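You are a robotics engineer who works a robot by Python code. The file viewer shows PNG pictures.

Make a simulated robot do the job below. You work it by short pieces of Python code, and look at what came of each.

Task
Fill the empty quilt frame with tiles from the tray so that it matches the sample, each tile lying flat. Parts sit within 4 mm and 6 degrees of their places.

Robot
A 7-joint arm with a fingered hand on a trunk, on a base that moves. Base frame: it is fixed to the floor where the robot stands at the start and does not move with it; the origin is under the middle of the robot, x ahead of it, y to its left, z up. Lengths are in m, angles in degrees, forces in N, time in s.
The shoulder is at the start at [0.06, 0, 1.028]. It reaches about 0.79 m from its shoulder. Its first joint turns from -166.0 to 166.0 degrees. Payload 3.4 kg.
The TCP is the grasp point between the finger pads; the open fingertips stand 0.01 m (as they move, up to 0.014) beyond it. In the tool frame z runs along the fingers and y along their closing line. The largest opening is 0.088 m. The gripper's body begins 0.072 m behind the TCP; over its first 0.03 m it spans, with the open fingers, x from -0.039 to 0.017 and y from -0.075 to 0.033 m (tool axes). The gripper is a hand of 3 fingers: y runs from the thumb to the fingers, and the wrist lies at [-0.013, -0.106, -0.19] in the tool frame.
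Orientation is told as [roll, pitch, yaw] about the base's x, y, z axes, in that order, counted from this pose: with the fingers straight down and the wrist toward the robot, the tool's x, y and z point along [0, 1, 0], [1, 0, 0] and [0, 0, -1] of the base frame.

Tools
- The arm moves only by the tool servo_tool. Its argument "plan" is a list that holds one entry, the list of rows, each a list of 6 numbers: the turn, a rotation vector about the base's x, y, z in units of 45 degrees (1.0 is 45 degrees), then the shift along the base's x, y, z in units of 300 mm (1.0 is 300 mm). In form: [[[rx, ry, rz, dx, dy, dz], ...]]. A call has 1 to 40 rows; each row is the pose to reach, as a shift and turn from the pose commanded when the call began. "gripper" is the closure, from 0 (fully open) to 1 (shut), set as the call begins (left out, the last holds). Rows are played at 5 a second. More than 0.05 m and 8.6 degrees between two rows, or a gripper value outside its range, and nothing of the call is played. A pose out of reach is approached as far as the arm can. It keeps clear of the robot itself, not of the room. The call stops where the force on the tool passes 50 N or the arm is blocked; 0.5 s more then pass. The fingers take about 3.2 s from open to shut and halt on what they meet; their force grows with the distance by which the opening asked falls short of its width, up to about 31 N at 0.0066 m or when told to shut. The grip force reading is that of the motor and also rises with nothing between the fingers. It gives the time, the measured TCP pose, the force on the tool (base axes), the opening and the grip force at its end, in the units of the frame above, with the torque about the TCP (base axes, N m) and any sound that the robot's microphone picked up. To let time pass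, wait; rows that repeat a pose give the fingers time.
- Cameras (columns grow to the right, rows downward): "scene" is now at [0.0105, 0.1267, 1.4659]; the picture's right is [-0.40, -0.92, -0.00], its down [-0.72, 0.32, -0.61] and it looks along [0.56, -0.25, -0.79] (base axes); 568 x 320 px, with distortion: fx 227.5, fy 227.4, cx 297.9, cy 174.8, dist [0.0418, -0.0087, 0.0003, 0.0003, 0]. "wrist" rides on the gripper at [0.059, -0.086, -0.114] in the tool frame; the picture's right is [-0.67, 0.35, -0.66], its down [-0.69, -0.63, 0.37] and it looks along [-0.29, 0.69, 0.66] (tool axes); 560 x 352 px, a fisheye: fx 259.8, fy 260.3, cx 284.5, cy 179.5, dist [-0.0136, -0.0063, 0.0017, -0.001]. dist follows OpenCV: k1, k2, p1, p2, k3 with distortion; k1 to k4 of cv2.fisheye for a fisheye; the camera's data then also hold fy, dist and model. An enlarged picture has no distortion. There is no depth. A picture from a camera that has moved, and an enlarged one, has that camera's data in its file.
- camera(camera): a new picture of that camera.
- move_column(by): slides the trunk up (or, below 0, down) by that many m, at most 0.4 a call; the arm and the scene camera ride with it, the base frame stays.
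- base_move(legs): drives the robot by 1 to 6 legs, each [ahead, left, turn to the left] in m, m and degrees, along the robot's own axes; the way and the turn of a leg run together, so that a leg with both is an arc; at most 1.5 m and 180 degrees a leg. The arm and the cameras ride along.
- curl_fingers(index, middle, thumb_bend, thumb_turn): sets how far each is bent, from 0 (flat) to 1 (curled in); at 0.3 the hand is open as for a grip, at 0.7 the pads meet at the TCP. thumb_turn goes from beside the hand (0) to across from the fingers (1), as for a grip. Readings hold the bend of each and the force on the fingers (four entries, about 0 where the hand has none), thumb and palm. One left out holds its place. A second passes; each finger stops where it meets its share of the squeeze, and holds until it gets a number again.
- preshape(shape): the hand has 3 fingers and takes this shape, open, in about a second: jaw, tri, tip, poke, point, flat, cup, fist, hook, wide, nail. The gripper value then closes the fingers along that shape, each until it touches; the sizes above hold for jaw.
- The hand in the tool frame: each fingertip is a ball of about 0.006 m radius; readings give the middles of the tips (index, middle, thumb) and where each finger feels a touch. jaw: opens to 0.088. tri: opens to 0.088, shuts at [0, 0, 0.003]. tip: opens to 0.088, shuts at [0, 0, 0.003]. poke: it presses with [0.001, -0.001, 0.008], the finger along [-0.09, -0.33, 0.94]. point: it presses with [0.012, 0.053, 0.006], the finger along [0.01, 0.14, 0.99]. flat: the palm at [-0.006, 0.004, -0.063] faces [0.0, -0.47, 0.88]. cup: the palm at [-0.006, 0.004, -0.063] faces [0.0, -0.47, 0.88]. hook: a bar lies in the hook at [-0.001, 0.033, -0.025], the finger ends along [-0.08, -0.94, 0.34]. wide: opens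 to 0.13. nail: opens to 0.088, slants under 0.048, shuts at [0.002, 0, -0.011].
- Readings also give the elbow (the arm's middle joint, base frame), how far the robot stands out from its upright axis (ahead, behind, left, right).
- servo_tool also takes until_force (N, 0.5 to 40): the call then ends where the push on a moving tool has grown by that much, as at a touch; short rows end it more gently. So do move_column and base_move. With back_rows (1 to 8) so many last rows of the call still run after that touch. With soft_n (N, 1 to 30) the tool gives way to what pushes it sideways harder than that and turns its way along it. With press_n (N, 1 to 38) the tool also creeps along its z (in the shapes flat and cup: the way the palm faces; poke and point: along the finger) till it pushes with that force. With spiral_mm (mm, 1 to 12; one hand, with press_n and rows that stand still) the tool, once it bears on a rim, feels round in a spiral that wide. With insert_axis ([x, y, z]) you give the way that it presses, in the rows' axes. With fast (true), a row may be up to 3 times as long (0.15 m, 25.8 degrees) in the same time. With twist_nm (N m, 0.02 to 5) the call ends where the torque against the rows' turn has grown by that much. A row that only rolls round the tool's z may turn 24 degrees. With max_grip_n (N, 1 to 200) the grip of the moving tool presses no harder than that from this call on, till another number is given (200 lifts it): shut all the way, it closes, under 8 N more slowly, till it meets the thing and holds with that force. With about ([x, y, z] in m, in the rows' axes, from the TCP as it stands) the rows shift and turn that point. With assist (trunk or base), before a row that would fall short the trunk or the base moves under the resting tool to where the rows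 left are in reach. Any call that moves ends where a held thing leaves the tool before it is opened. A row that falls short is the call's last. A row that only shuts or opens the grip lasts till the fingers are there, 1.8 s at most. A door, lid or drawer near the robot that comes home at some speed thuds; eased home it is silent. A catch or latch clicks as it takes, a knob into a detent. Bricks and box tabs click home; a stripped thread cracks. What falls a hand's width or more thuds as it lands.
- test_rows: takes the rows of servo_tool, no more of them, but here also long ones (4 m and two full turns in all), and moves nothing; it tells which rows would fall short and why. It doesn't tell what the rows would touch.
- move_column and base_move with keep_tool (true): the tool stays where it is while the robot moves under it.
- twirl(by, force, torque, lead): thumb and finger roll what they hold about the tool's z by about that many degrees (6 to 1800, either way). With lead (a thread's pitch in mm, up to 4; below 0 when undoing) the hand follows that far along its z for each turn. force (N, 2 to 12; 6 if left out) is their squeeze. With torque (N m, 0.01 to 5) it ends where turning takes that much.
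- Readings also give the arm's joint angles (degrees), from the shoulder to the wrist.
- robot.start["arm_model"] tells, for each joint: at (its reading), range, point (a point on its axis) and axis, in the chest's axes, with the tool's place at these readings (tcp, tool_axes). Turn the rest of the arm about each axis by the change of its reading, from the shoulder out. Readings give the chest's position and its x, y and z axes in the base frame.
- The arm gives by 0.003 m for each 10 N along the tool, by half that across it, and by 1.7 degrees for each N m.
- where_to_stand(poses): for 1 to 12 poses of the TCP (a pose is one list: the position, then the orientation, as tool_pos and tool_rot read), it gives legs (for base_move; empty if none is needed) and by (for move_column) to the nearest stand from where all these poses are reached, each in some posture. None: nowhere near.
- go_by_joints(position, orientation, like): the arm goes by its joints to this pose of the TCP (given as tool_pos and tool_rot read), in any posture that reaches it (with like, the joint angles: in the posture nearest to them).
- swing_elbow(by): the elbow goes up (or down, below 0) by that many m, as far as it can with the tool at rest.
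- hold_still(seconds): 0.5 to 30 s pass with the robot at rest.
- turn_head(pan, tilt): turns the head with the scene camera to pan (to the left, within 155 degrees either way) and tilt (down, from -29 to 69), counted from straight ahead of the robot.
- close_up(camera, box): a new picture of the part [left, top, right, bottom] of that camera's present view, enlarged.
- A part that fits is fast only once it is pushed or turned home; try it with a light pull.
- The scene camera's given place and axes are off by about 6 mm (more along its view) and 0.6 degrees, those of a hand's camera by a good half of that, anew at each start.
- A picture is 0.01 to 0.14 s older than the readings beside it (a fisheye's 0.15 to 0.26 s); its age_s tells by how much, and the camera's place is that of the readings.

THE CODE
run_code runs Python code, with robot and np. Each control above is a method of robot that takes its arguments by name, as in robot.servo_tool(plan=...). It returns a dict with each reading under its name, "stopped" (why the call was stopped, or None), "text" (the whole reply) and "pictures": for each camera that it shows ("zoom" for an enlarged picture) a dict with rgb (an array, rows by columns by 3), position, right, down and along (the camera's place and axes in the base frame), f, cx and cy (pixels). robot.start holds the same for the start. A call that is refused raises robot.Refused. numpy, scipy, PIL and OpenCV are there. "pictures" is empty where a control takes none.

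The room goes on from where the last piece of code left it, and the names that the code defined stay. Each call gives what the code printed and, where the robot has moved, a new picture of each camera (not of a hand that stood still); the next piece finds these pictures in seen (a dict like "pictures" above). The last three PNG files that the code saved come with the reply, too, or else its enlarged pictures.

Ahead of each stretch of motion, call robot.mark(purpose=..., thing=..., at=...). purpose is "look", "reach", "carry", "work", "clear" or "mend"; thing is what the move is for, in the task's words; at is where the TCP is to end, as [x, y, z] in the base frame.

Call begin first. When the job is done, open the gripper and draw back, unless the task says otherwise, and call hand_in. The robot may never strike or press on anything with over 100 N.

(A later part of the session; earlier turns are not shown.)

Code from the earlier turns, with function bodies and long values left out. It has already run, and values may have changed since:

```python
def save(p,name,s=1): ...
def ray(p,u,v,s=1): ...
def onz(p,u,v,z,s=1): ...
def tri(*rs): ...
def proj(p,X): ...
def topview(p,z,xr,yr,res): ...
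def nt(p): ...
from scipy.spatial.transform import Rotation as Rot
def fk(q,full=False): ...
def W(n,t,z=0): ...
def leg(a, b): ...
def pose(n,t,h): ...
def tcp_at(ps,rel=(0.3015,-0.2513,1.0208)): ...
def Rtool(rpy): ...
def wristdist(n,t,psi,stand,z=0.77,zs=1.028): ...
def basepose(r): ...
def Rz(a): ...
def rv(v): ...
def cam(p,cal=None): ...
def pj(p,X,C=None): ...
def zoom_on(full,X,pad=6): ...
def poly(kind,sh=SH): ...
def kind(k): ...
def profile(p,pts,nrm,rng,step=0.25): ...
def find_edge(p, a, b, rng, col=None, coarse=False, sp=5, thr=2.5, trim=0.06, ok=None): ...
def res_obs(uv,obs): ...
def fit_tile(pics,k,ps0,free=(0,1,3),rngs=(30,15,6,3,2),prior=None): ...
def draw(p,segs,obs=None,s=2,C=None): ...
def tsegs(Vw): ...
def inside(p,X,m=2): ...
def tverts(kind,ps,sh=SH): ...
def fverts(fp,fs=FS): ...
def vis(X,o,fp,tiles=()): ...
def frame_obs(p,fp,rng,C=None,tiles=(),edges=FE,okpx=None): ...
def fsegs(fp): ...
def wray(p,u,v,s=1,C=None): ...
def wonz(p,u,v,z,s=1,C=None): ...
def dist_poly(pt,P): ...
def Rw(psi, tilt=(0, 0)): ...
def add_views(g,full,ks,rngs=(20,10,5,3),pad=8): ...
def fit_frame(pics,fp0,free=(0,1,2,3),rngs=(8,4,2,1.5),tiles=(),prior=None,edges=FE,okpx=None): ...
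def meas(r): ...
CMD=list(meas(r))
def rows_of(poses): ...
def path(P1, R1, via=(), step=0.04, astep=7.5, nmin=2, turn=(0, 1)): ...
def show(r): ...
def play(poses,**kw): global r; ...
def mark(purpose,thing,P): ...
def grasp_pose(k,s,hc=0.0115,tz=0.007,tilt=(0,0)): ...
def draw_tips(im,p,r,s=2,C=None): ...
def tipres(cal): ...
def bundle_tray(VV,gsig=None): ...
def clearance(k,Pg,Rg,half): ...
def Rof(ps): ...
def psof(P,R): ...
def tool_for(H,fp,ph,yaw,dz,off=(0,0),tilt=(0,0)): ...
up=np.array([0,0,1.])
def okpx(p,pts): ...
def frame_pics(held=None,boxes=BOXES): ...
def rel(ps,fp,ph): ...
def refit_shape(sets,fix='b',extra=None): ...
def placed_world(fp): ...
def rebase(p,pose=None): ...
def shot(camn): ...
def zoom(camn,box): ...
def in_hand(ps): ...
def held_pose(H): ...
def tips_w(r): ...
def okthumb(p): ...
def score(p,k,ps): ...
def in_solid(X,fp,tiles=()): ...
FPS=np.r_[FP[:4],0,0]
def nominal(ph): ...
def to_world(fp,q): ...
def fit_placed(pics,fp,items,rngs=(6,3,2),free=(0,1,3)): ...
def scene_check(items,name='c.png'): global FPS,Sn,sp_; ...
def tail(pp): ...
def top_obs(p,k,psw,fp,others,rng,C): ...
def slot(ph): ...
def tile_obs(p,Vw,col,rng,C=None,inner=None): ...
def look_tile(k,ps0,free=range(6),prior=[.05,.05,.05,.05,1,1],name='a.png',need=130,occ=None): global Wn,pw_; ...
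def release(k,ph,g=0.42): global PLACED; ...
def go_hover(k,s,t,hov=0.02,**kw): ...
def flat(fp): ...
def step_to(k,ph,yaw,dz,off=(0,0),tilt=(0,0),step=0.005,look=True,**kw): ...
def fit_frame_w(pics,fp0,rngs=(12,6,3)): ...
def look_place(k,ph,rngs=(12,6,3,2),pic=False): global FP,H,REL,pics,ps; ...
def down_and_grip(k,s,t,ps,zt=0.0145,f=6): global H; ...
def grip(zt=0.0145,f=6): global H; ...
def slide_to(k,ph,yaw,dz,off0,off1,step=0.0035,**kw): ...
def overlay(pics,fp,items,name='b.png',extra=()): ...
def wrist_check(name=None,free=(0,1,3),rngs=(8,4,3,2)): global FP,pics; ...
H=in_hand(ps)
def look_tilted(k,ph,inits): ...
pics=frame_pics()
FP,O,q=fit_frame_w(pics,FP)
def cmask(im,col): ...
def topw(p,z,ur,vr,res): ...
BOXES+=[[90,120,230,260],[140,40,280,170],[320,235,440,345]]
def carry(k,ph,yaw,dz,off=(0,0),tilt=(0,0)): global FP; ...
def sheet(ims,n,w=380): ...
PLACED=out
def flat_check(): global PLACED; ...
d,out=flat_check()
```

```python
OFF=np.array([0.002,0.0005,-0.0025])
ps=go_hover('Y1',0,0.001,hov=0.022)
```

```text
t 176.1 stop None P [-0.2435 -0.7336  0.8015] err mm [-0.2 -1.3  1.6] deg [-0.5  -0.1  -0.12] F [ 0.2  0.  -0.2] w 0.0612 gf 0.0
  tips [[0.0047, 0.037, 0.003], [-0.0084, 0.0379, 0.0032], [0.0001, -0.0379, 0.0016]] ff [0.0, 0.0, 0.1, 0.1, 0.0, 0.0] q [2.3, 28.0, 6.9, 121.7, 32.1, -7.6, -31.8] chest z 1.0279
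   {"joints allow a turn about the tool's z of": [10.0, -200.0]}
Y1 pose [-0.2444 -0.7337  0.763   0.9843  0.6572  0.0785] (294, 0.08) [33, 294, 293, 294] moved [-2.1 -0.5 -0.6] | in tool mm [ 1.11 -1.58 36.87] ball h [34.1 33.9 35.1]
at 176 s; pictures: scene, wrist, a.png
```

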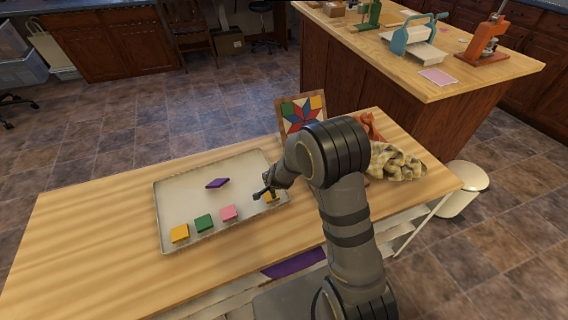

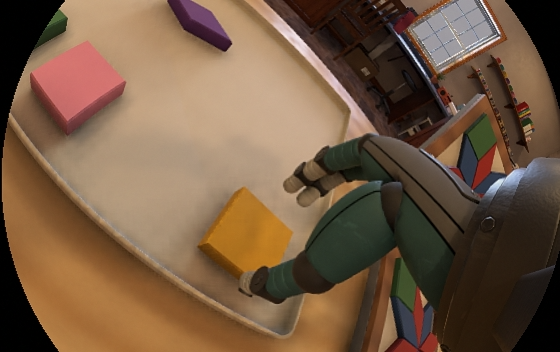

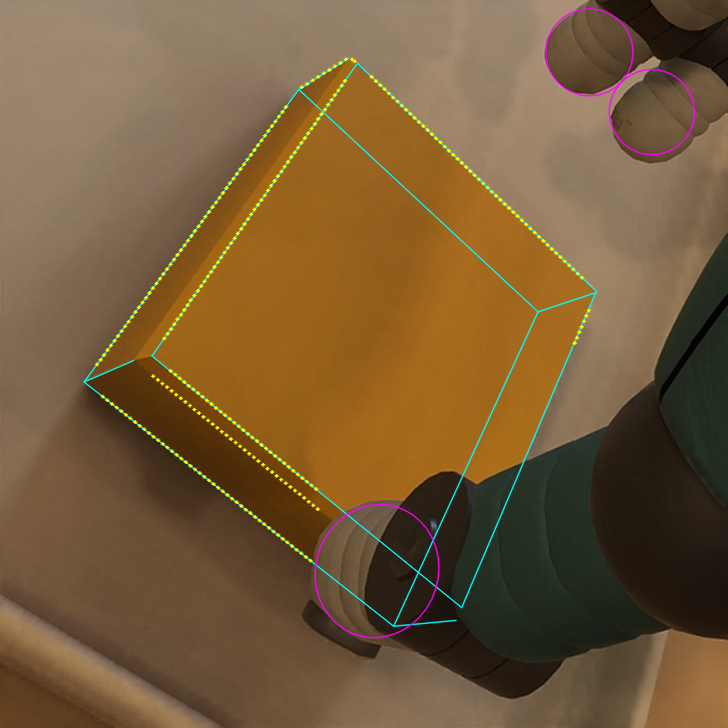

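```python
down_and_grip('Y1',0,0.001,ps,zt=0.0157)
print(H)
```

```text
t 177.3 stop None P [-0.2462 -0.7344  0.7796] err mm [-0.8 -1.5  0.9] deg [-0.26  0.13 -0.28] F [-0.3 -0.2 -0.2] w 0.0612 gf 0.0
  tips [[0.0047, 0.037, 0.003], [-0.0084, 0.0379, 0.0032], [0.0001, -0.0379, 0.0016]] ff [0.0, 0.0, 0.0, 0.0, 0.0, 0.0] q [6.2, 32.3, 11.4, 121.6, 28.6, -12.5, -29.8] chest z 1.0279
   {"joints allow a turn about the tool's z of": [20.0, -200.0]}
Y1 pose [-0.2434 -0.7333  0.7614  1.18    0.5344 -0.0261] (218, 0.09) [218, 218, 218, 218] moved [ 0.9  0.4 -1.7] | in tool mm [-1.96 -0.6  17.37] ball h [14.8 14.6 15.3]
grasp error mm [-1.   0.4  1.7]
t 178.7 stop None P [-0.2463 -0.7344  0.7799] err mm [-0.9 -1.5  1.2] deg [-0.26  0.13 -0.28] F [0.7 1.  0.3] w 0.0472 gf 5.9
  tips [[0.0052, 0.0285, 0.0034], [-0.0091, 0.03, 0.0024], [-0.0009, -0.0299, 0.0022]] ff [3.5, 2.3, 0.0, 0.1, 5.9, 0.0] q [6.2, 32.2, 11.4, 121.6, 28.6, -12.5, -29.8] chest z 1.0279
   {'mean force': [0.02, -0.08, 0.03], 'touch': [[0.0051, 0.025, 0.003], [-0.0098, 0.0251, 0.0028], [-0.0003, -0.0258, 0.0027]], "joints allow a turn about the tool's z of": [20.0, -200.0]}
(array([-0.002 , -0.0003,  0.0157]), array([[-1.    ,  0.0034,  0.0018],
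       [ 0.0034,  1.    ,  0.0022],
       [-0.0018,  0.0022, -1.    ]]))
at 179 s; pictures: scene, wrist, a.png
```

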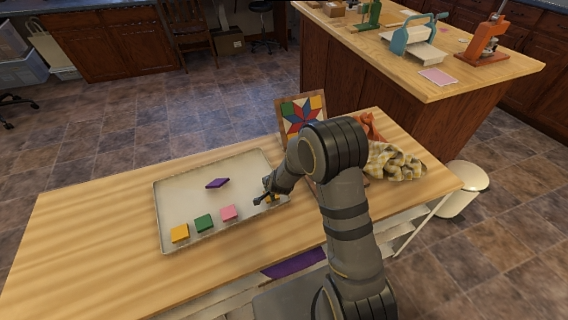

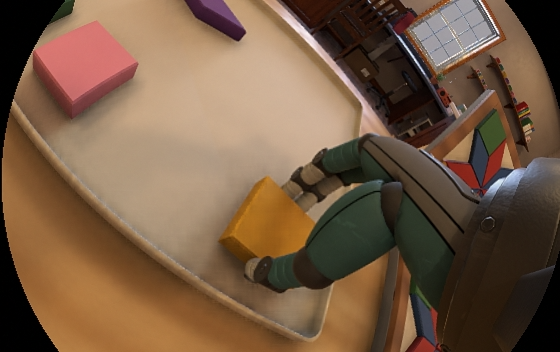

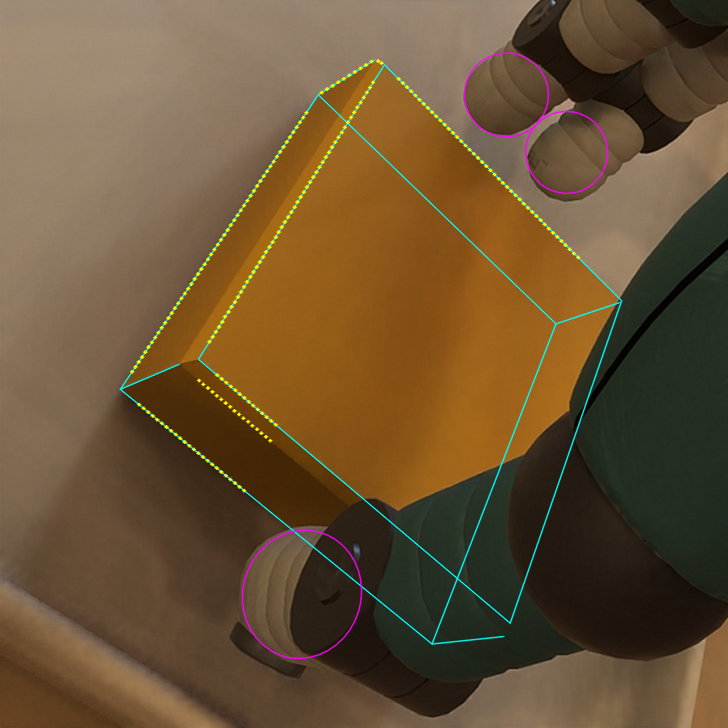

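```python
carry('Y1',45,-90,0.020,off=(0.001,0.004),tilt=(0,6))
```

```text
t 182.9 stop None P [ 0.0795 -0.6557  0.8131] err mm [-1.2 -0.4  0.9] deg [ 0.02  0.52 -0.05] F [ 0.2 -0.1 -0.3] w 0.0466 gf 5.7
  tips [[0.0052, 0.0288, 0.0046], [-0.0091, 0.03, 0.0024], [0.0, -0.0299, 0.0026]] ff [3.5, 2.3, 0.1, 0.0, 5.7, 0.1] q [-4.5, 81.0, -69.2, 51.1, 44.9, 60.0, 55.5] chest z 1.0281
   {'touch': [[0.0049, 0.0253, 0.0042], [-0.0099, 0.0247, 0.0031], [-0.0006, -0.0262, 0.001]], "joints allow a turn about the tool's z of": [10.0, -120.0]}
 frame [ 0.0159 -0.7242  0.7726  0.033   0.0272 -0.6174] (869, 0.19) change [ 0.75 -0.66 -2.35  0.03 -0.37 -0.62]
Y1 pose [  0.0792  -0.6577   0.7968 -89.8598  -1.0896   6.0329] (206, 0.07) [199, 199, 198, 199] moved [ 0.5 -0.6  0.2] | in tool mm [-2.56  0.11 15.45] ball h [ 7.9  9.9 15.9]
 slip [-0.6   0.43 -0.25] [ 0.03 -1.49 -0.04]
 REL [ 1.    3.88 22.3   0.11 -1.11  6.65]
at 183 s; pictures: scene, wrist, b.png, a.png
```

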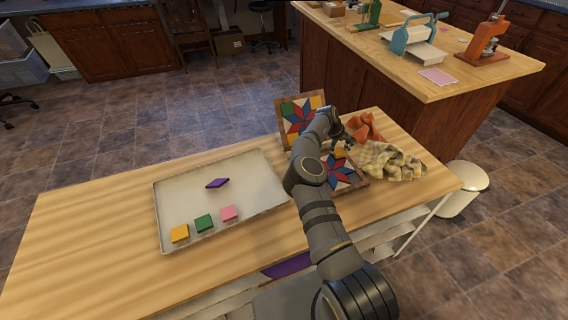

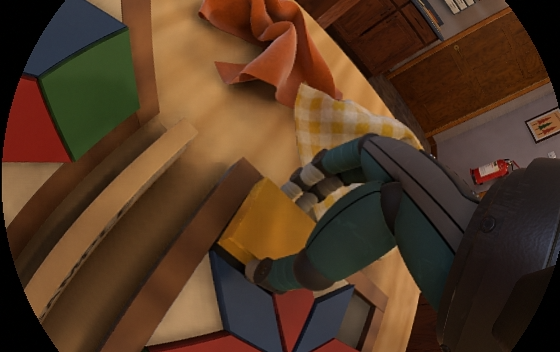

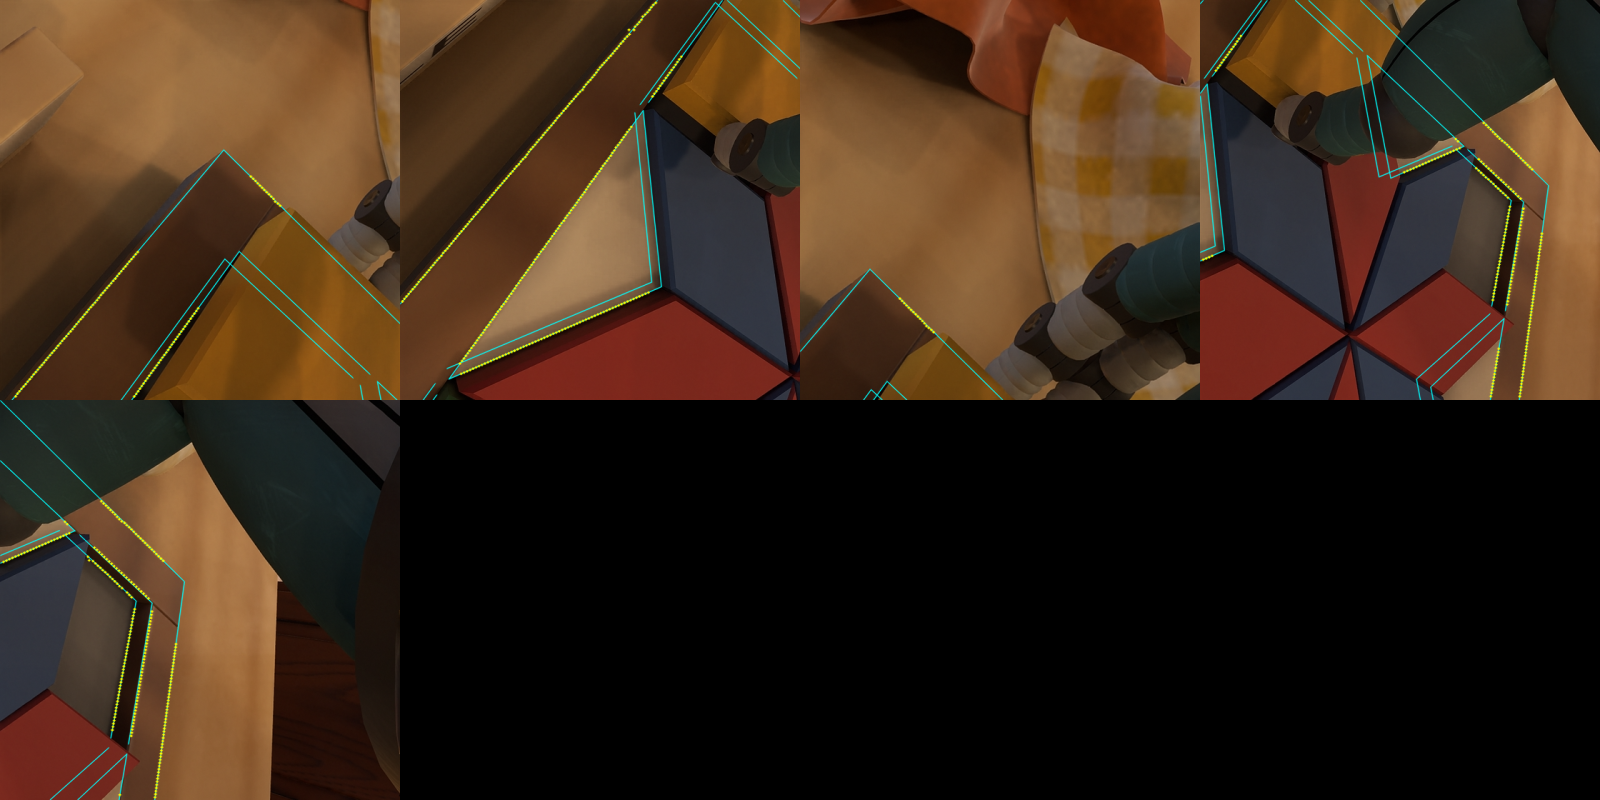

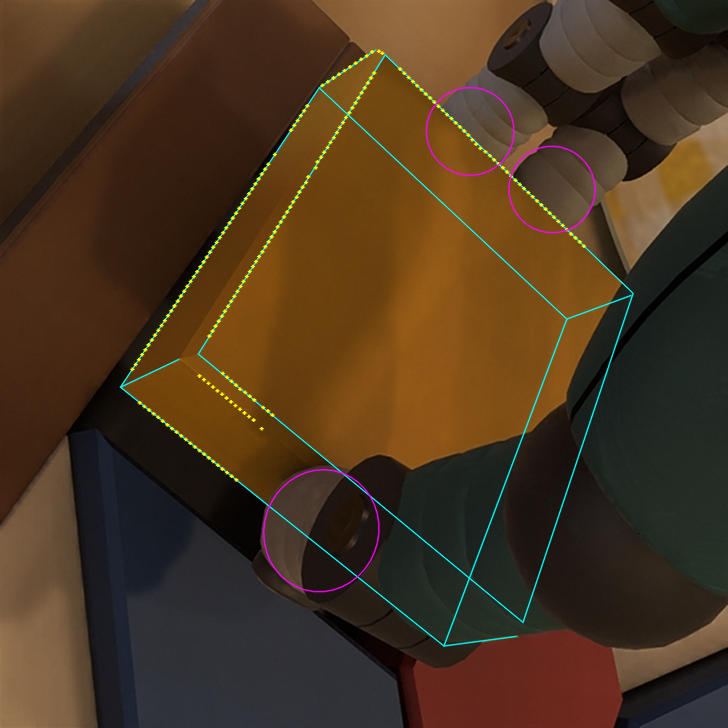

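```python
def slide_to(k,ph,yaw,dz,off0,off1,tilt=(0,0),step=0.0035,**kw):
    P0,R0_=tool_for(H,FP,ph,yaw,dz,off0,tilt);P1,R1=tool_for(H,FP,ph,yaw,dz,off1,tilt)
    w=Rot.from_matrix(R1@CMD[1].T).as_rotvec(degrees=True);print('via',((P0-CMD[0])*1e3).round(1),'end',((P1-CMD[0])*1e3).round(1),w.round(2))
    assert np.linalg.norm(P1-CMD[0])<0.02 and np.linalg.norm(w)<6
    play(tail(path(P1,R1,via=[P0,P0,P0],step=step,astep=2,turn=(0,0.5))),**kw);look_place(k,ph)
slide_to('Y1',45,-90,0.0125,(0.0005,0.0035),(0.0003,-0.0005),tilt=(0,6),until_force=3.5)
```

```text
via [-0.6 -0.7 -9.7] end [-0.8 -4.7 -9.8] [ 1.1  -0.65 -0.16]
t 185.2 stop None P [ 0.0793 -0.661   0.8037] err mm [-0.6 -1.1  1.2] deg [0.01 0.37 0.21] F [-0.2  0.7  0.3] w 0.0466 gf 5.5
  tips [[0.0052, 0.0288, 0.0046], [-0.0091, 0.03, 0.0024], [0.0, -0.0299, 0.0026]] ff [3.3, 2.2, 0.1, 0.0, 5.7, 0.0] q [-7.1, 81.9, -70.3, 55.8, 47.4, 56.6, 54.3] chest z 1.027
   {'touch': [[0.0055, 0.025, 0.0037], [-0.0084, 0.0253, 0.0029], [0.0003, -0.026, 0.0017]], "joints allow a turn about the tool's z of": [20.0, -120.0]}
 frame [ 0.0144 -0.7239  0.7742 -0.1198  0.07   -0.5737] (693, 0.22) change [-1.58  0.3   1.56 -0.15  0.04  0.04]
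Y1 pose [  0.0786  -0.662    0.7871 -89.967    0.0115   5.3881] (207, 0.06) [201, 201, 201, 201] moved [-0.  0.  0.] | in tool mm [-2.55  0.09 15.43] ball h [ 8.4 10.1 15.6]
 slip [ 0.   -0.02 -0.02] [ 0.01 -0.01  0.  ]
 REL [ 1.67 -0.62 10.95  0.15 -0.07  5.96]
at 185 s; pictures: scene, wrist, a.png
```

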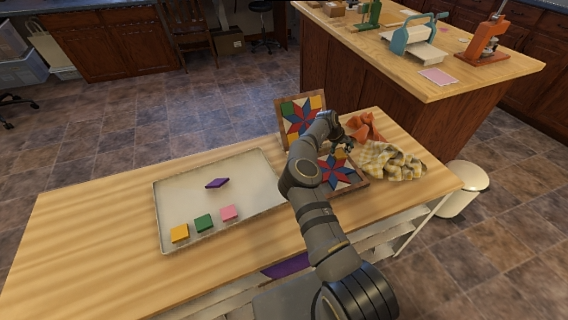

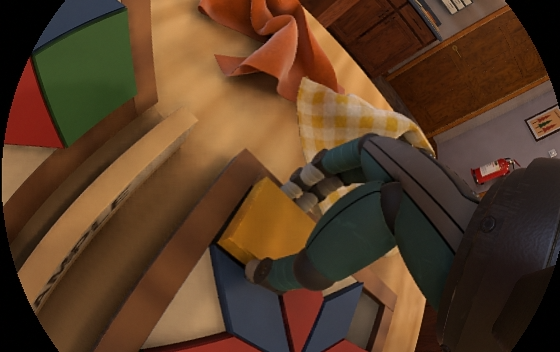

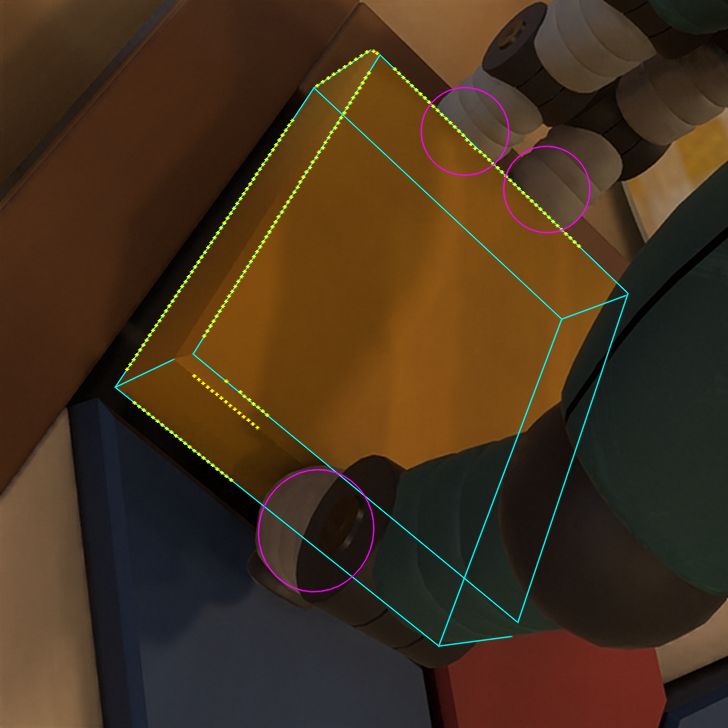

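```python
look_place('Y1',45,pic=True)
out,OO=fit_placed(pics,FP,PLACED,rngs=(8,4,3,2),free=(0,1,3))
Sn=shot('scene');X=tverts('s',to_world(FPS,nominal(45)+[0,0,0.011,0,0,0]));z=zoom_on(Sn,X,12);save(z['rgb'],'c.png')
```

```text
frame [ 0.0144 -0.7239  0.7742 -0.1139  0.0761 -0.5969] (693, 0.22) change [ 0.01  0.   -0.    0.01  0.01 -0.02]
Y1 pose [  0.0786  -0.662    0.7871 -89.9703   0.0123   5.3848] (208, 0.06) [202, 202, 202, 202] moved [-0.  0.  0.] | in tool mm [-2.55  0.09 15.43] ball h [ 8.4 10.1 15.6]
 slip [ 0. -0. -0.] [-0.  0.  0.]
 REL [ 1.67 -0.62 10.92  0.14 -0.08  5.98]
   R5 202.5 [-0.4  -0.72  0.22] 26 0.01 [(10, 9), (10, 11)]
   B3 157.5 [ 0.07 -0.9  -0.51] 49 0.05 [(10, 9), (10, 11)]
   R4 112.5 [ 0.18 -0.85 -0.43] 388 0.16 [(6, 5), (7, 6), (10, 11), (11, 8)]
   B4 247.5 [-0.47 -0.53  0.33] 16 0.02 [(10, 11)]
   R3 292.5 [-1.55  1.3   0.15] 299 0.18 [(5, 4), (8, 11), (9, 10), (10, 11)]
   B2 337.5 [-0.13 -0.63  0.62] 526 0.08 [(0, 4), (5, 6), (7, 6), (8, 9), (8, 11), (9, 10)]
   B1 67.5 [-0.07  0.79 -0.78] 690 0.18 [(0, 4), (4, 5), (4, 7), (8, 9), (9, 10), (11, 10)]
   R2 22.5 [ 0.53 -0.1   0.06] 349 0.06 [(5, 6), (8, 11), (9, 10), (10, 6), (11, 10)]
   G1 135 [0.17 0.26 0.48] 0 0.0 []
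at 185 s; pictures: b.png, a.png, c.png
```

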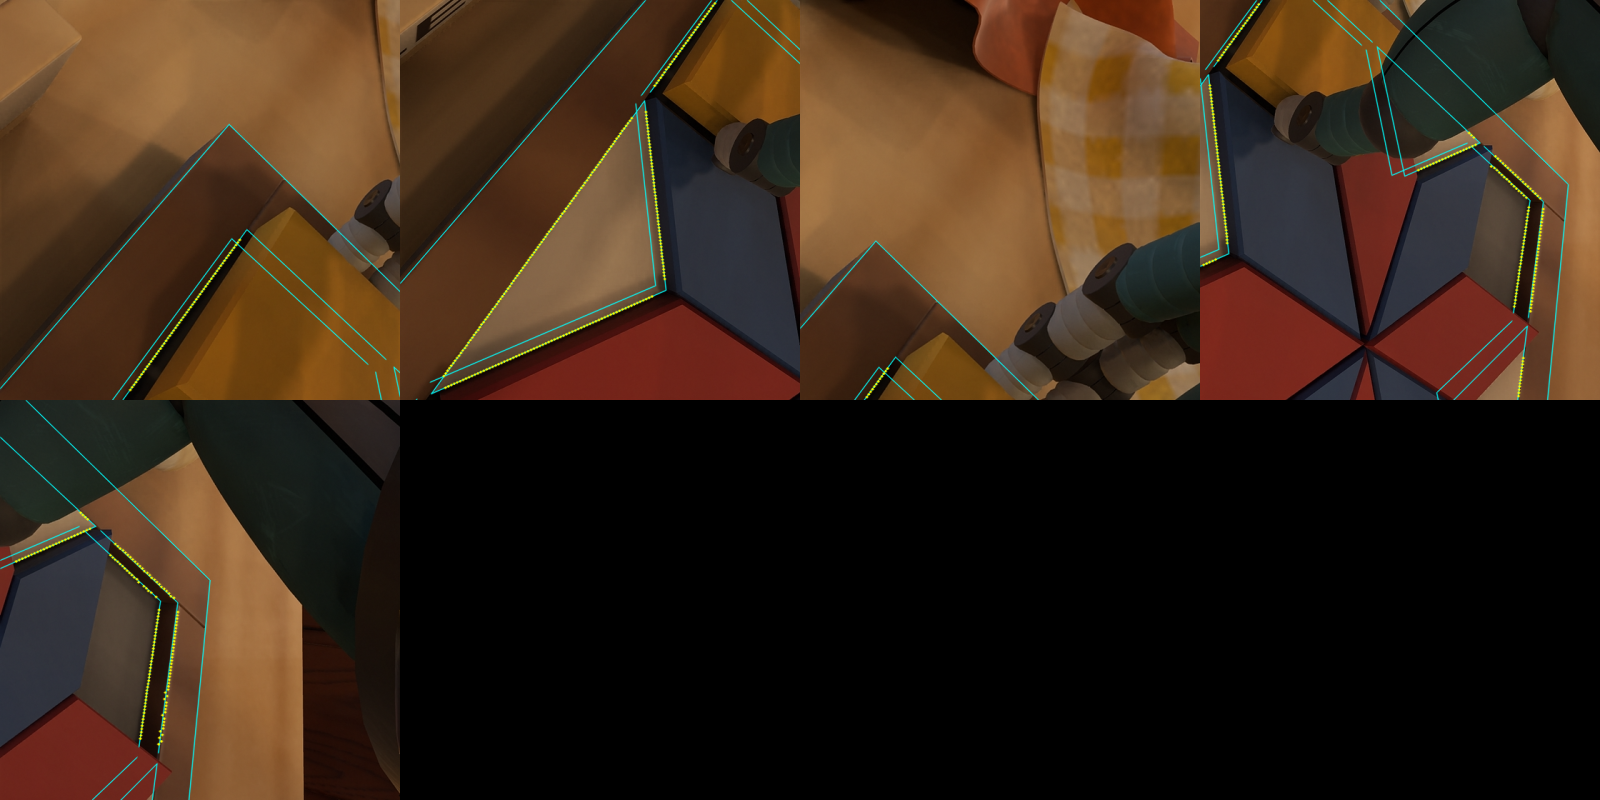

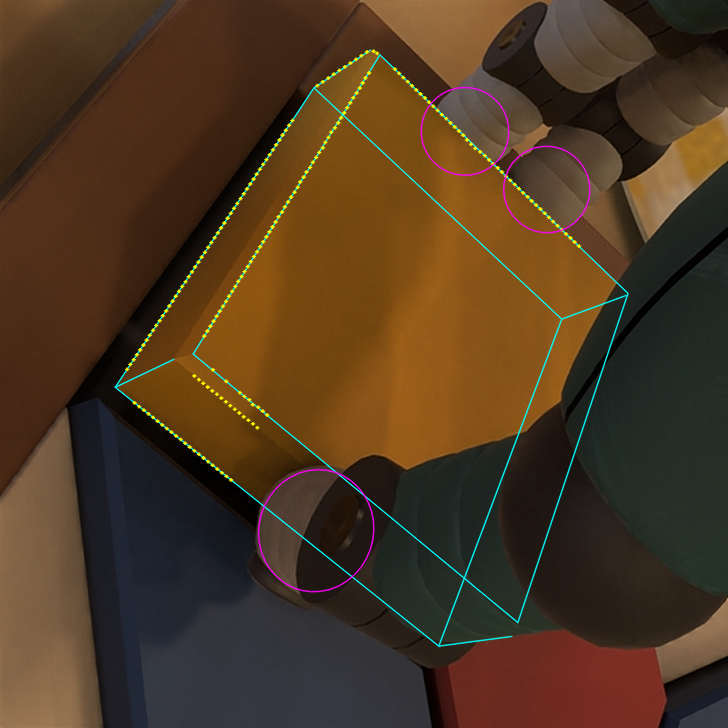

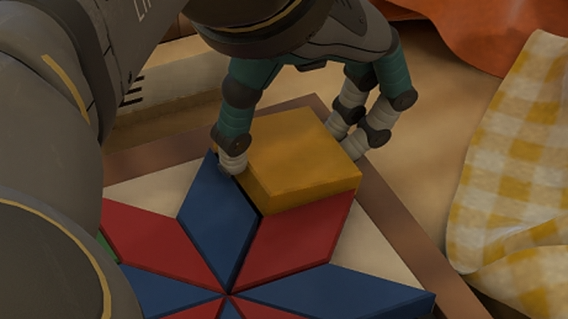

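```python
PLACED=[o if o[0]=='R2' else p_ for o,p_ in zip(out,PLACED)]
def drop_in(k,ph,yaw,dz,off,tilt,step=0.002,**kw):
    P1,R1=tool_for(H,FP,ph,yaw,dz,off,tilt);d=P1-CMD[0];w=Rot.from_matrix(R1@CMD[1].T).as_rotvec(degrees=True)
    print('step mm',(d*1e3).round(2),'deg',w.round(2));assert np.linalg.norm(d[:2])<0.005 and np.linalg.norm(w)<3
    V=P1-d[2]*up
    play(tail(path(P1,R1,via=[V,V,V],step=step,astep=2,turn=(0,0.4))),**kw);look_place(k,ph)
drop_in('Y1',45,-90,0.0068,(-0.0003,-0.0003),(0,6),until_force=3.5)
```

```text
step mm [-1.92  0.31 -4.14] deg [ 0.06  0.02 -0.14]
t 187.0 stop None P [ 0.0774 -0.6599  0.7994] err mm [-0.6 -0.3  1. ] deg [-0.15  0.25 -0.24] F [ 1.2  0.2 -1.2] w 0.0466 gf 5.6
  tips [[0.0055, 0.0286, 0.0029], [-0.0091, 0.03, 0.0024], [0.0, -0.0299, 0.0026]] ff [3.7, 2.1, 0.1, 0.0, 5.7, 0.0] q [-7.4, 82.4, -70.2, 55.8, 47.3, 56.6, 55.3] chest z 1.027
   {'mean force': [0.16, 0.12, 0.12], 'touch': [[0.0053, 0.0248, 0.0034], [-0.0097, 0.0253, 0.0027], [0.0002, -0.0253, 0.002]], "joints allow a turn about the tool's z of": [20.0, -120.0]}
 frame [ 0.0153 -0.724   0.7744  0.2556  0.1536 -0.562 ] (694, 0.22) change [ 0.92 -0.18  0.2   0.37  0.08  0.03]
Y1 pose [  0.0768  -0.6618   0.7828 -90.0506   0.0722   5.3295] (187, 0.06) [181, 181, 181, 160] moved [ 0.1 -0.1 -0.1] | in tool mm [-2.62  0.23 15.56] ball h [10.2 10.2 15.7]
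 slip [-0.06  0.14  0.13] [-0.07 -0.01 -0.06]
 REL [-0.71 -0.57  6.41 -0.31 -0.05  5.89]
at 187 s; pictures: scene, wrist, a.png
```

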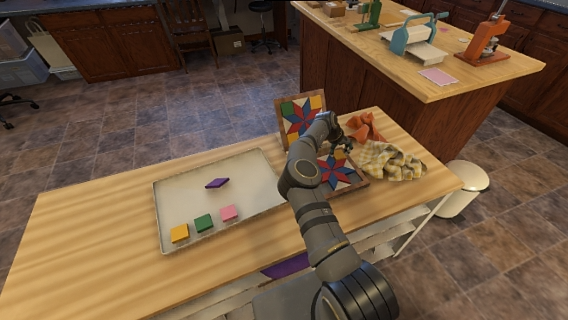

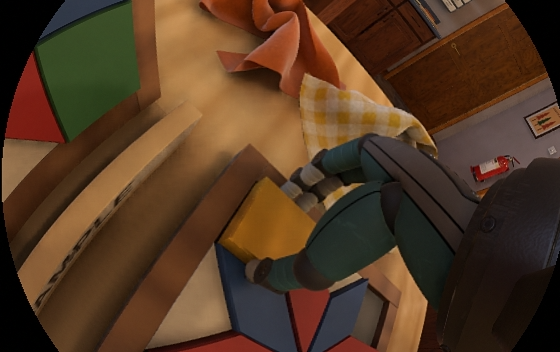

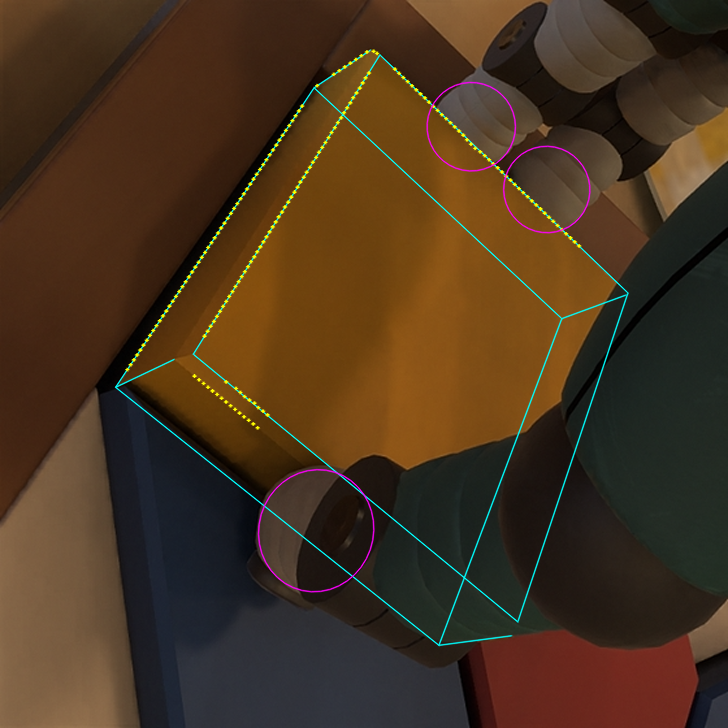

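```python
release('Y1',45,0.29)
d,out=flat_check()
Sn=shot('scene');X=tverts('s',to_world(FPS,nominal(45)));z=zoom_on(Sn,X,12);save(z['rgb'],'c.png')
```

```text
t 188.3 stop None P [ 0.0774 -0.6599  0.7995] err mm [-0.6 -0.3  1.1] deg [-0.15  0.25 -0.24] F [ 0.2  0.2 -0.4] w 0.0627 gf 0.0
  tips [[0.0047, 0.0366, 0.0044], [-0.0085, 0.0374, 0.0043], [0.0008, -0.0374, 0.0034]] ff [0.0, 0.0, 0.0, 0.1, 0.0, 0.0] q [-7.4, 82.4, -70.2, 55.8, 47.3, 56.6, 55.3] chest z 1.027
   {'mean force': [0.09, 0.0, 0.05], "joints allow a turn about the tool's z of": [20.0, -120.0]}
 frame [ 0.0156 -0.7242  0.7746  0.2459  0.1347 -0.5028] (692, 0.19) change [ 0.28 -0.14  0.18 -0.01 -0.02  0.06]
   R5 202.5 [-0.41 -0.7   0.24] 34 0.01 [(10, 9), (10, 11)]
   B3 157.5 [ 0.07 -0.85 -0.55] 58 0.04 [(10, 9), (10, 11)]
   R4 112.5 [ 0.15 -0.86 -0.41] 300 0.16 [(6, 5), (7, 6), (11, 8)]
   B4 247.5 [-0.53 -0.47  0.24] 20 0.02 [(10, 11)]
   R3 292.5 [-1.24  1.    0.21] 330 0.1 [(5, 4), (8, 11), (9, 10), (10, 11)]
   B2 337.5 [-0.14 -0.64  0.58] 473 0.07 [(0, 4), (7, 6), (8, 9), (8, 11), (9, 10)]
   B1 67.5 [-0.66  0.33 -0.2 ] 619 0.14 [(0, 4), (4, 5), (4, 7), (8, 9), (9, 10), (11, 10)]
   R2 22.5 [ 0.52 -0.11  0.03] 289 0.05 [(5, 6), (8, 11), (9, 10), (10, 6), (11, 10)]
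   G1 135 [0.17 0.26 0.48] 0 0.0 []
   Y1 45 [-0.78  0.12 -0.85] 317 0.19 [(1, 5), (9, 8), (9, 10), (10, 11)]
FREE FIT Y1 [-0.48  0.13 -0.5  -0.77  0.4  -0.38]
at 188 s; pictures: scene, wrist, b.png, c.png
```

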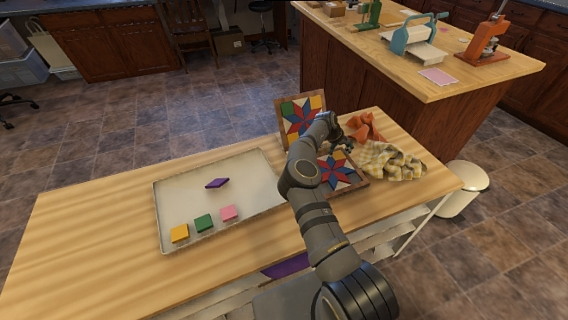

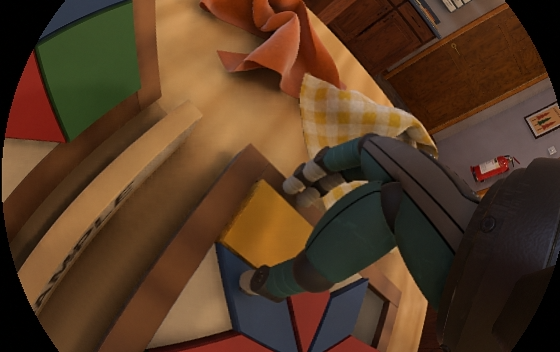

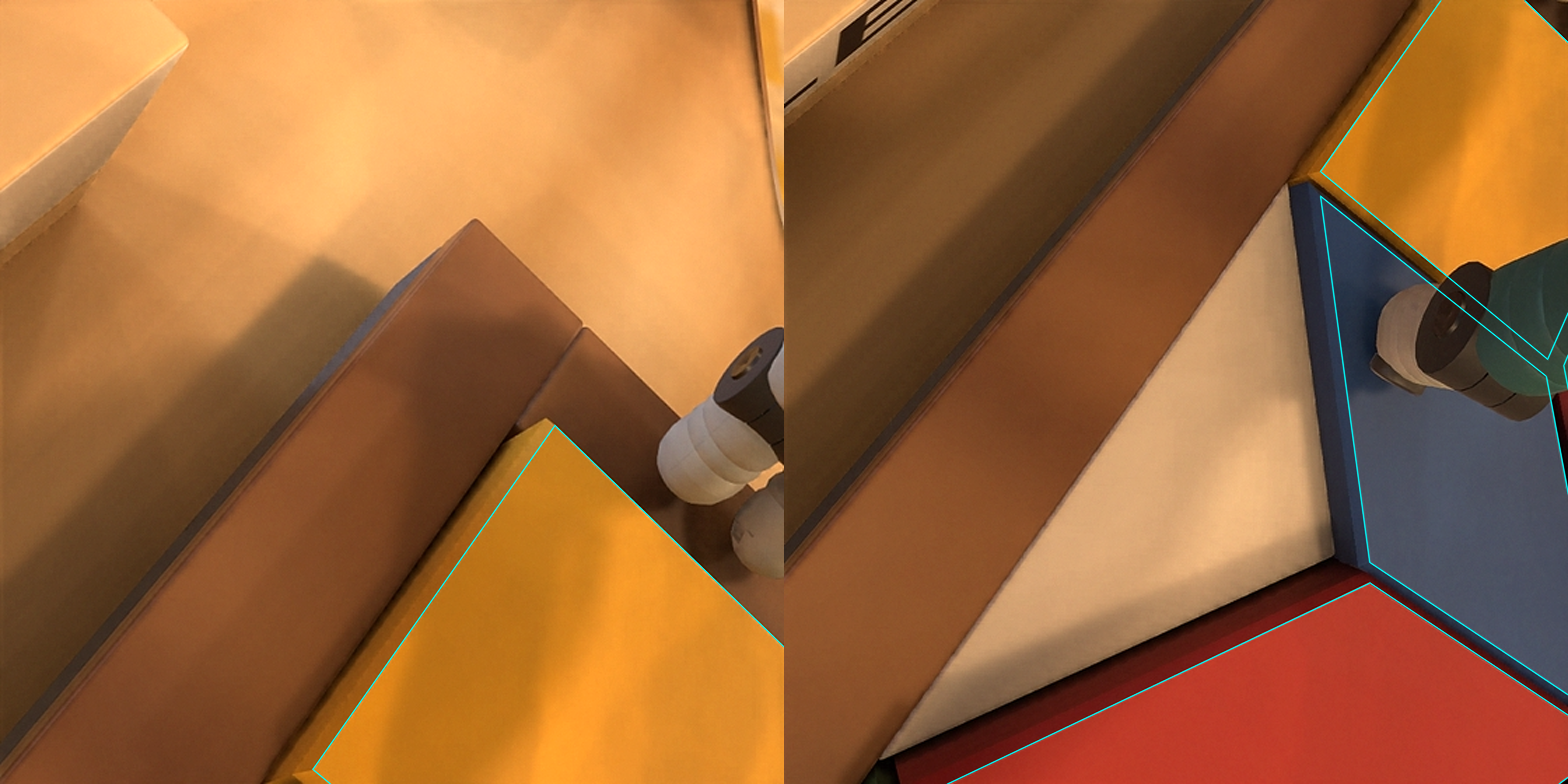

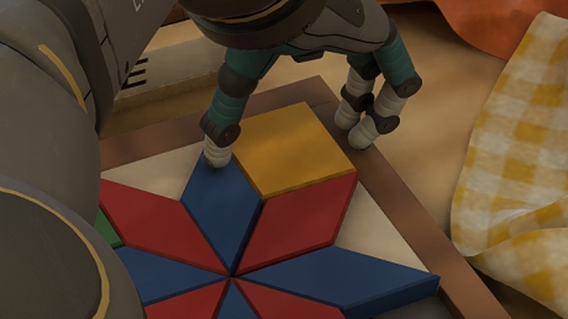

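```python
PLACED=[o if o[0] in('B1','R2','Y1') else p_ for o,p_ in zip(out,PLACED)]
ps=go_hover('Y2',0,0.001,hov=0.022)
```

```text
t 192.9 stop None P [-0.5626 -0.761   0.8025] err mm [-1.1 -1.9  2.6] deg [-0.1  -0.09 -0.07] F [ 0.  -0.8  0.8] w 0.0627 gf 0.0
  tips [[0.0047, 0.0366, 0.0044], [-0.0085, 0.0374, 0.0043], [0.0008, -0.0374, 0.0034]] ff [0.0, 0.0, 0.0, 0.0, 0.1, 0.0] q [-87.5, 65.0, -58.0, 88.0, 44.0, 26.6, 24.1] chest z 1.0276
   {"joints allow a turn about the tool's z of": [60.0, -130.0]}
Y2 pose [-0.5619 -0.7585  0.762   1.8706  0.3335  0.2036] (287, 0.08) [156, 286, 286, 286] moved [-1.4  1.6 -1.6] | in tool mm [ 0.38  0.5  37.94] ball h [33.7 33.8 34.3]
at 193 s; pictures: scene, wrist, a.png
```

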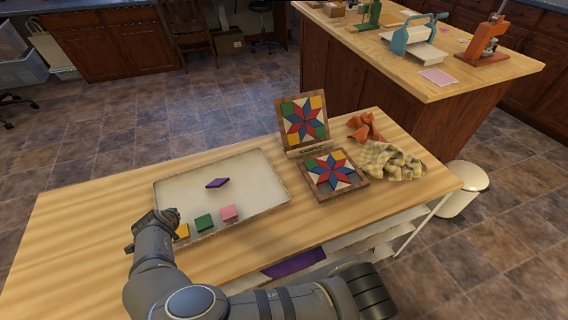

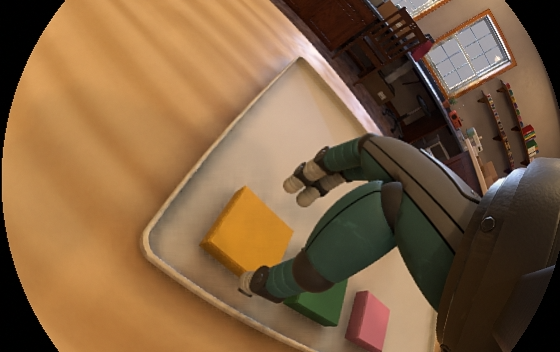

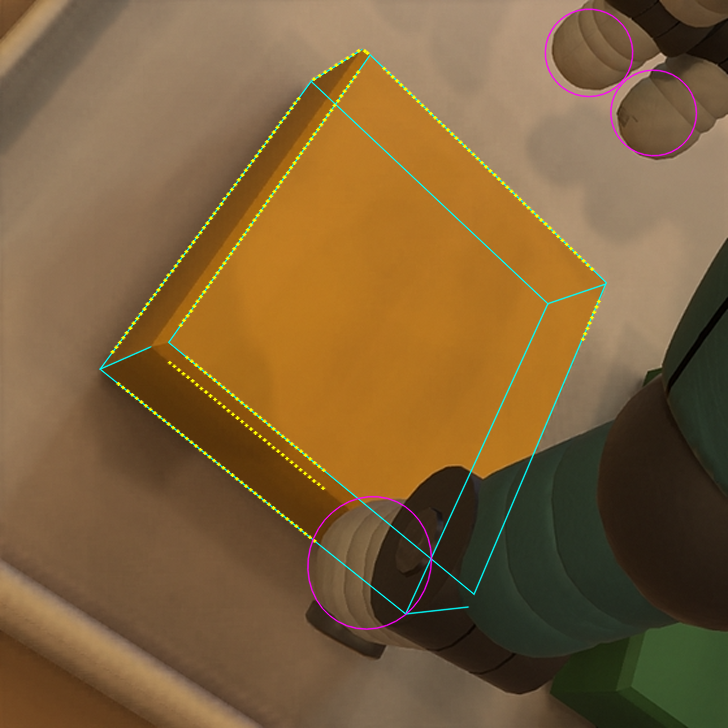

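```python
down_and_grip('Y2',0,0.001,ps,zt=0.0157)
print(H)
```

```text
t 194.0 stop None P [-0.5639 -0.7591  0.7811] err mm [-1.1 -1.5  3.4] deg [-0.13 -0.3  -0.07] F [ 0.3 -0.6 -0.2] w 0.0627 gf 0.1
  tips [[0.0047, 0.0366, 0.0044], [-0.0085, 0.0374, 0.0043], [0.0008, -0.0374, 0.0034]] ff [0.0, 0.1, 0.0, 0.1, 0.1, 0.1] q [-85.9, 67.7, -55.9, 86.4, 44.7, 24.8, 24.9] chest z 1.0277
   {"joints allow a turn about the tool's z of": [60.0, -120.0]}
Y2 pose [-0.5616 -0.7595  0.7612  1.9226  0.4023  0.4302] (225, 0.08) [165, 223, 223, 223] moved [ 0.2 -1.1 -0.7] | in tool mm [-1.19 -2.09 16.4 ] ball h [12.3 12.3 12.8]
grasp error mm [-0.2 -1.1  0.7]
t 195.5 stop None P [-0.5639 -0.7591  0.781 ] err mm [-1.  -1.6  3.3] deg [-0.13 -0.3   0.03] F [ 0.1 -0.2  0.9] w 0.0465 gf 5.9
  tips [[0.0048, 0.0294, 0.0033], [-0.0085, 0.0289, 0.0034], [-0.0001, -0.031, 0.0022]] ff [2.9, 2.5, 0.0, 0.1, 5.3, 0.0] q [-86.0, 67.7, -55.9, 86.4, 44.8, 24.8, 24.8] chest z 1.0276
   {'mean force': [0.04, -0.12, 0.07], 'touch': [[0.0047, 0.0257, 0.0025], [-0.0088, 0.025, 0.0021], [-0.0006, -0.0262, 0.0019]], "joints allow a turn about the tool's z of": [60.0, -120.0]}
(array([-0.0012, -0.0009,  0.0157]), array([[-1.    ,  0.0009, -0.0039],
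       [ 0.0009,  1.    , -0.0013],
       [ 0.0039, -0.0013, -1.    ]]))
at 196 s; pictures: scene, wrist, a.png
```

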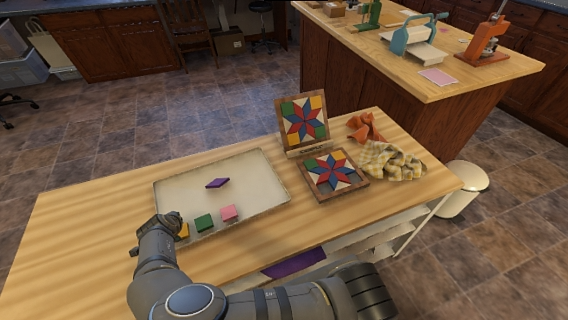

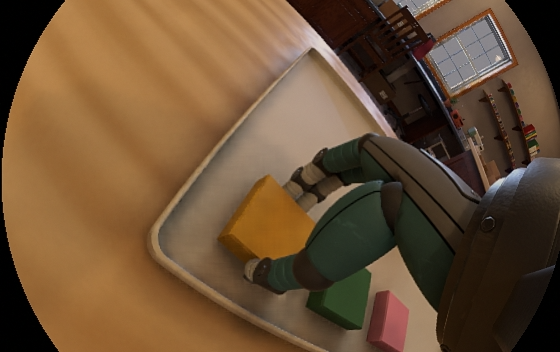

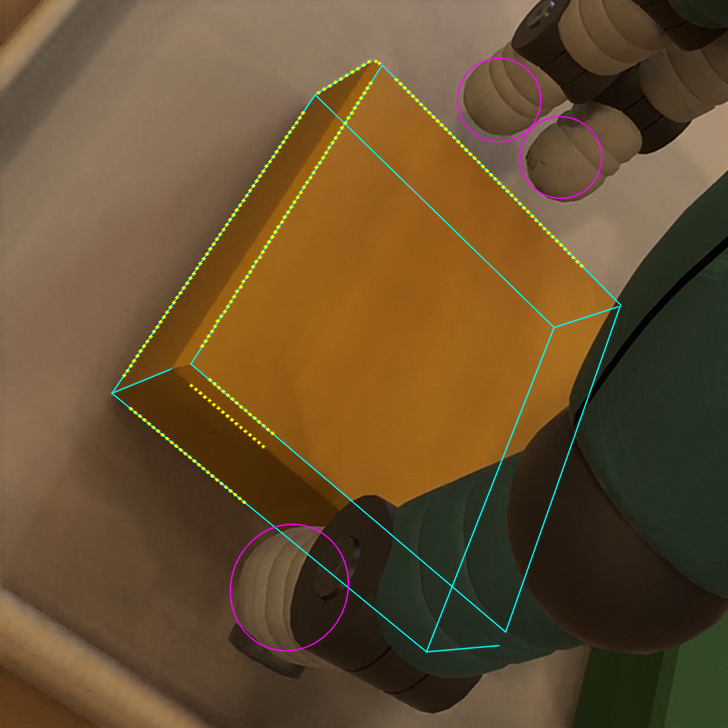

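```python
carry('Y2',225,-90,0.019,off=(-0.0005,-0.002),tilt=(0,-6))
```

```text
t 200.0 stop None P [-0.0504 -0.7893  0.8124] err mm [-1.8 -2.2  2. ] deg [0.22 0.42 0.21] F [-0.  -0.3 -0.5] w 0.0475 gf 5.7
  tips [[0.0048, 0.0294, 0.0033], [-0.0085, 0.0289, 0.0034], [-0.0001, -0.0304, 0.0029]] ff [2.6, 2.8, 0.0, 0.0, 5.4, 0.1] q [-55.1, 75.6, -75.7, 112.3, 45.1, 40.7, 57.1] chest z 1.028
   {'touch': [[0.0047, 0.0256, 0.0031], [-0.0089, 0.0251, 0.0037], [0.0005, -0.0273, 0.0027]], "joints allow a turn about the tool's z of": [130.0, -90.0]}
 frame [ 0.016  -0.7239  0.7751 -0.0559 -0.0319 -0.57  ] (612, 0.22) change [ 0.84 -0.45  0.12 -0.06 -0.43 -0.57]
Y2 pose [ -0.0475  -0.788    0.7958 -90.427    1.8571  -6.1232] (215, 0.06) [73, 213, 213, 213] moved [0.4 0.2 1.1] | in tool mm [-1.   -0.42 14.67] ball h [14.4 14.2  8.6]
 slip [ 0.19  0.51 -1.03] [-0.11  1.46  0.48]
 REL [-0.67 -1.58 20.1  -0.38  1.89 -5.55]
at 200 s; pictures: scene, wrist, b.png, a.png
```

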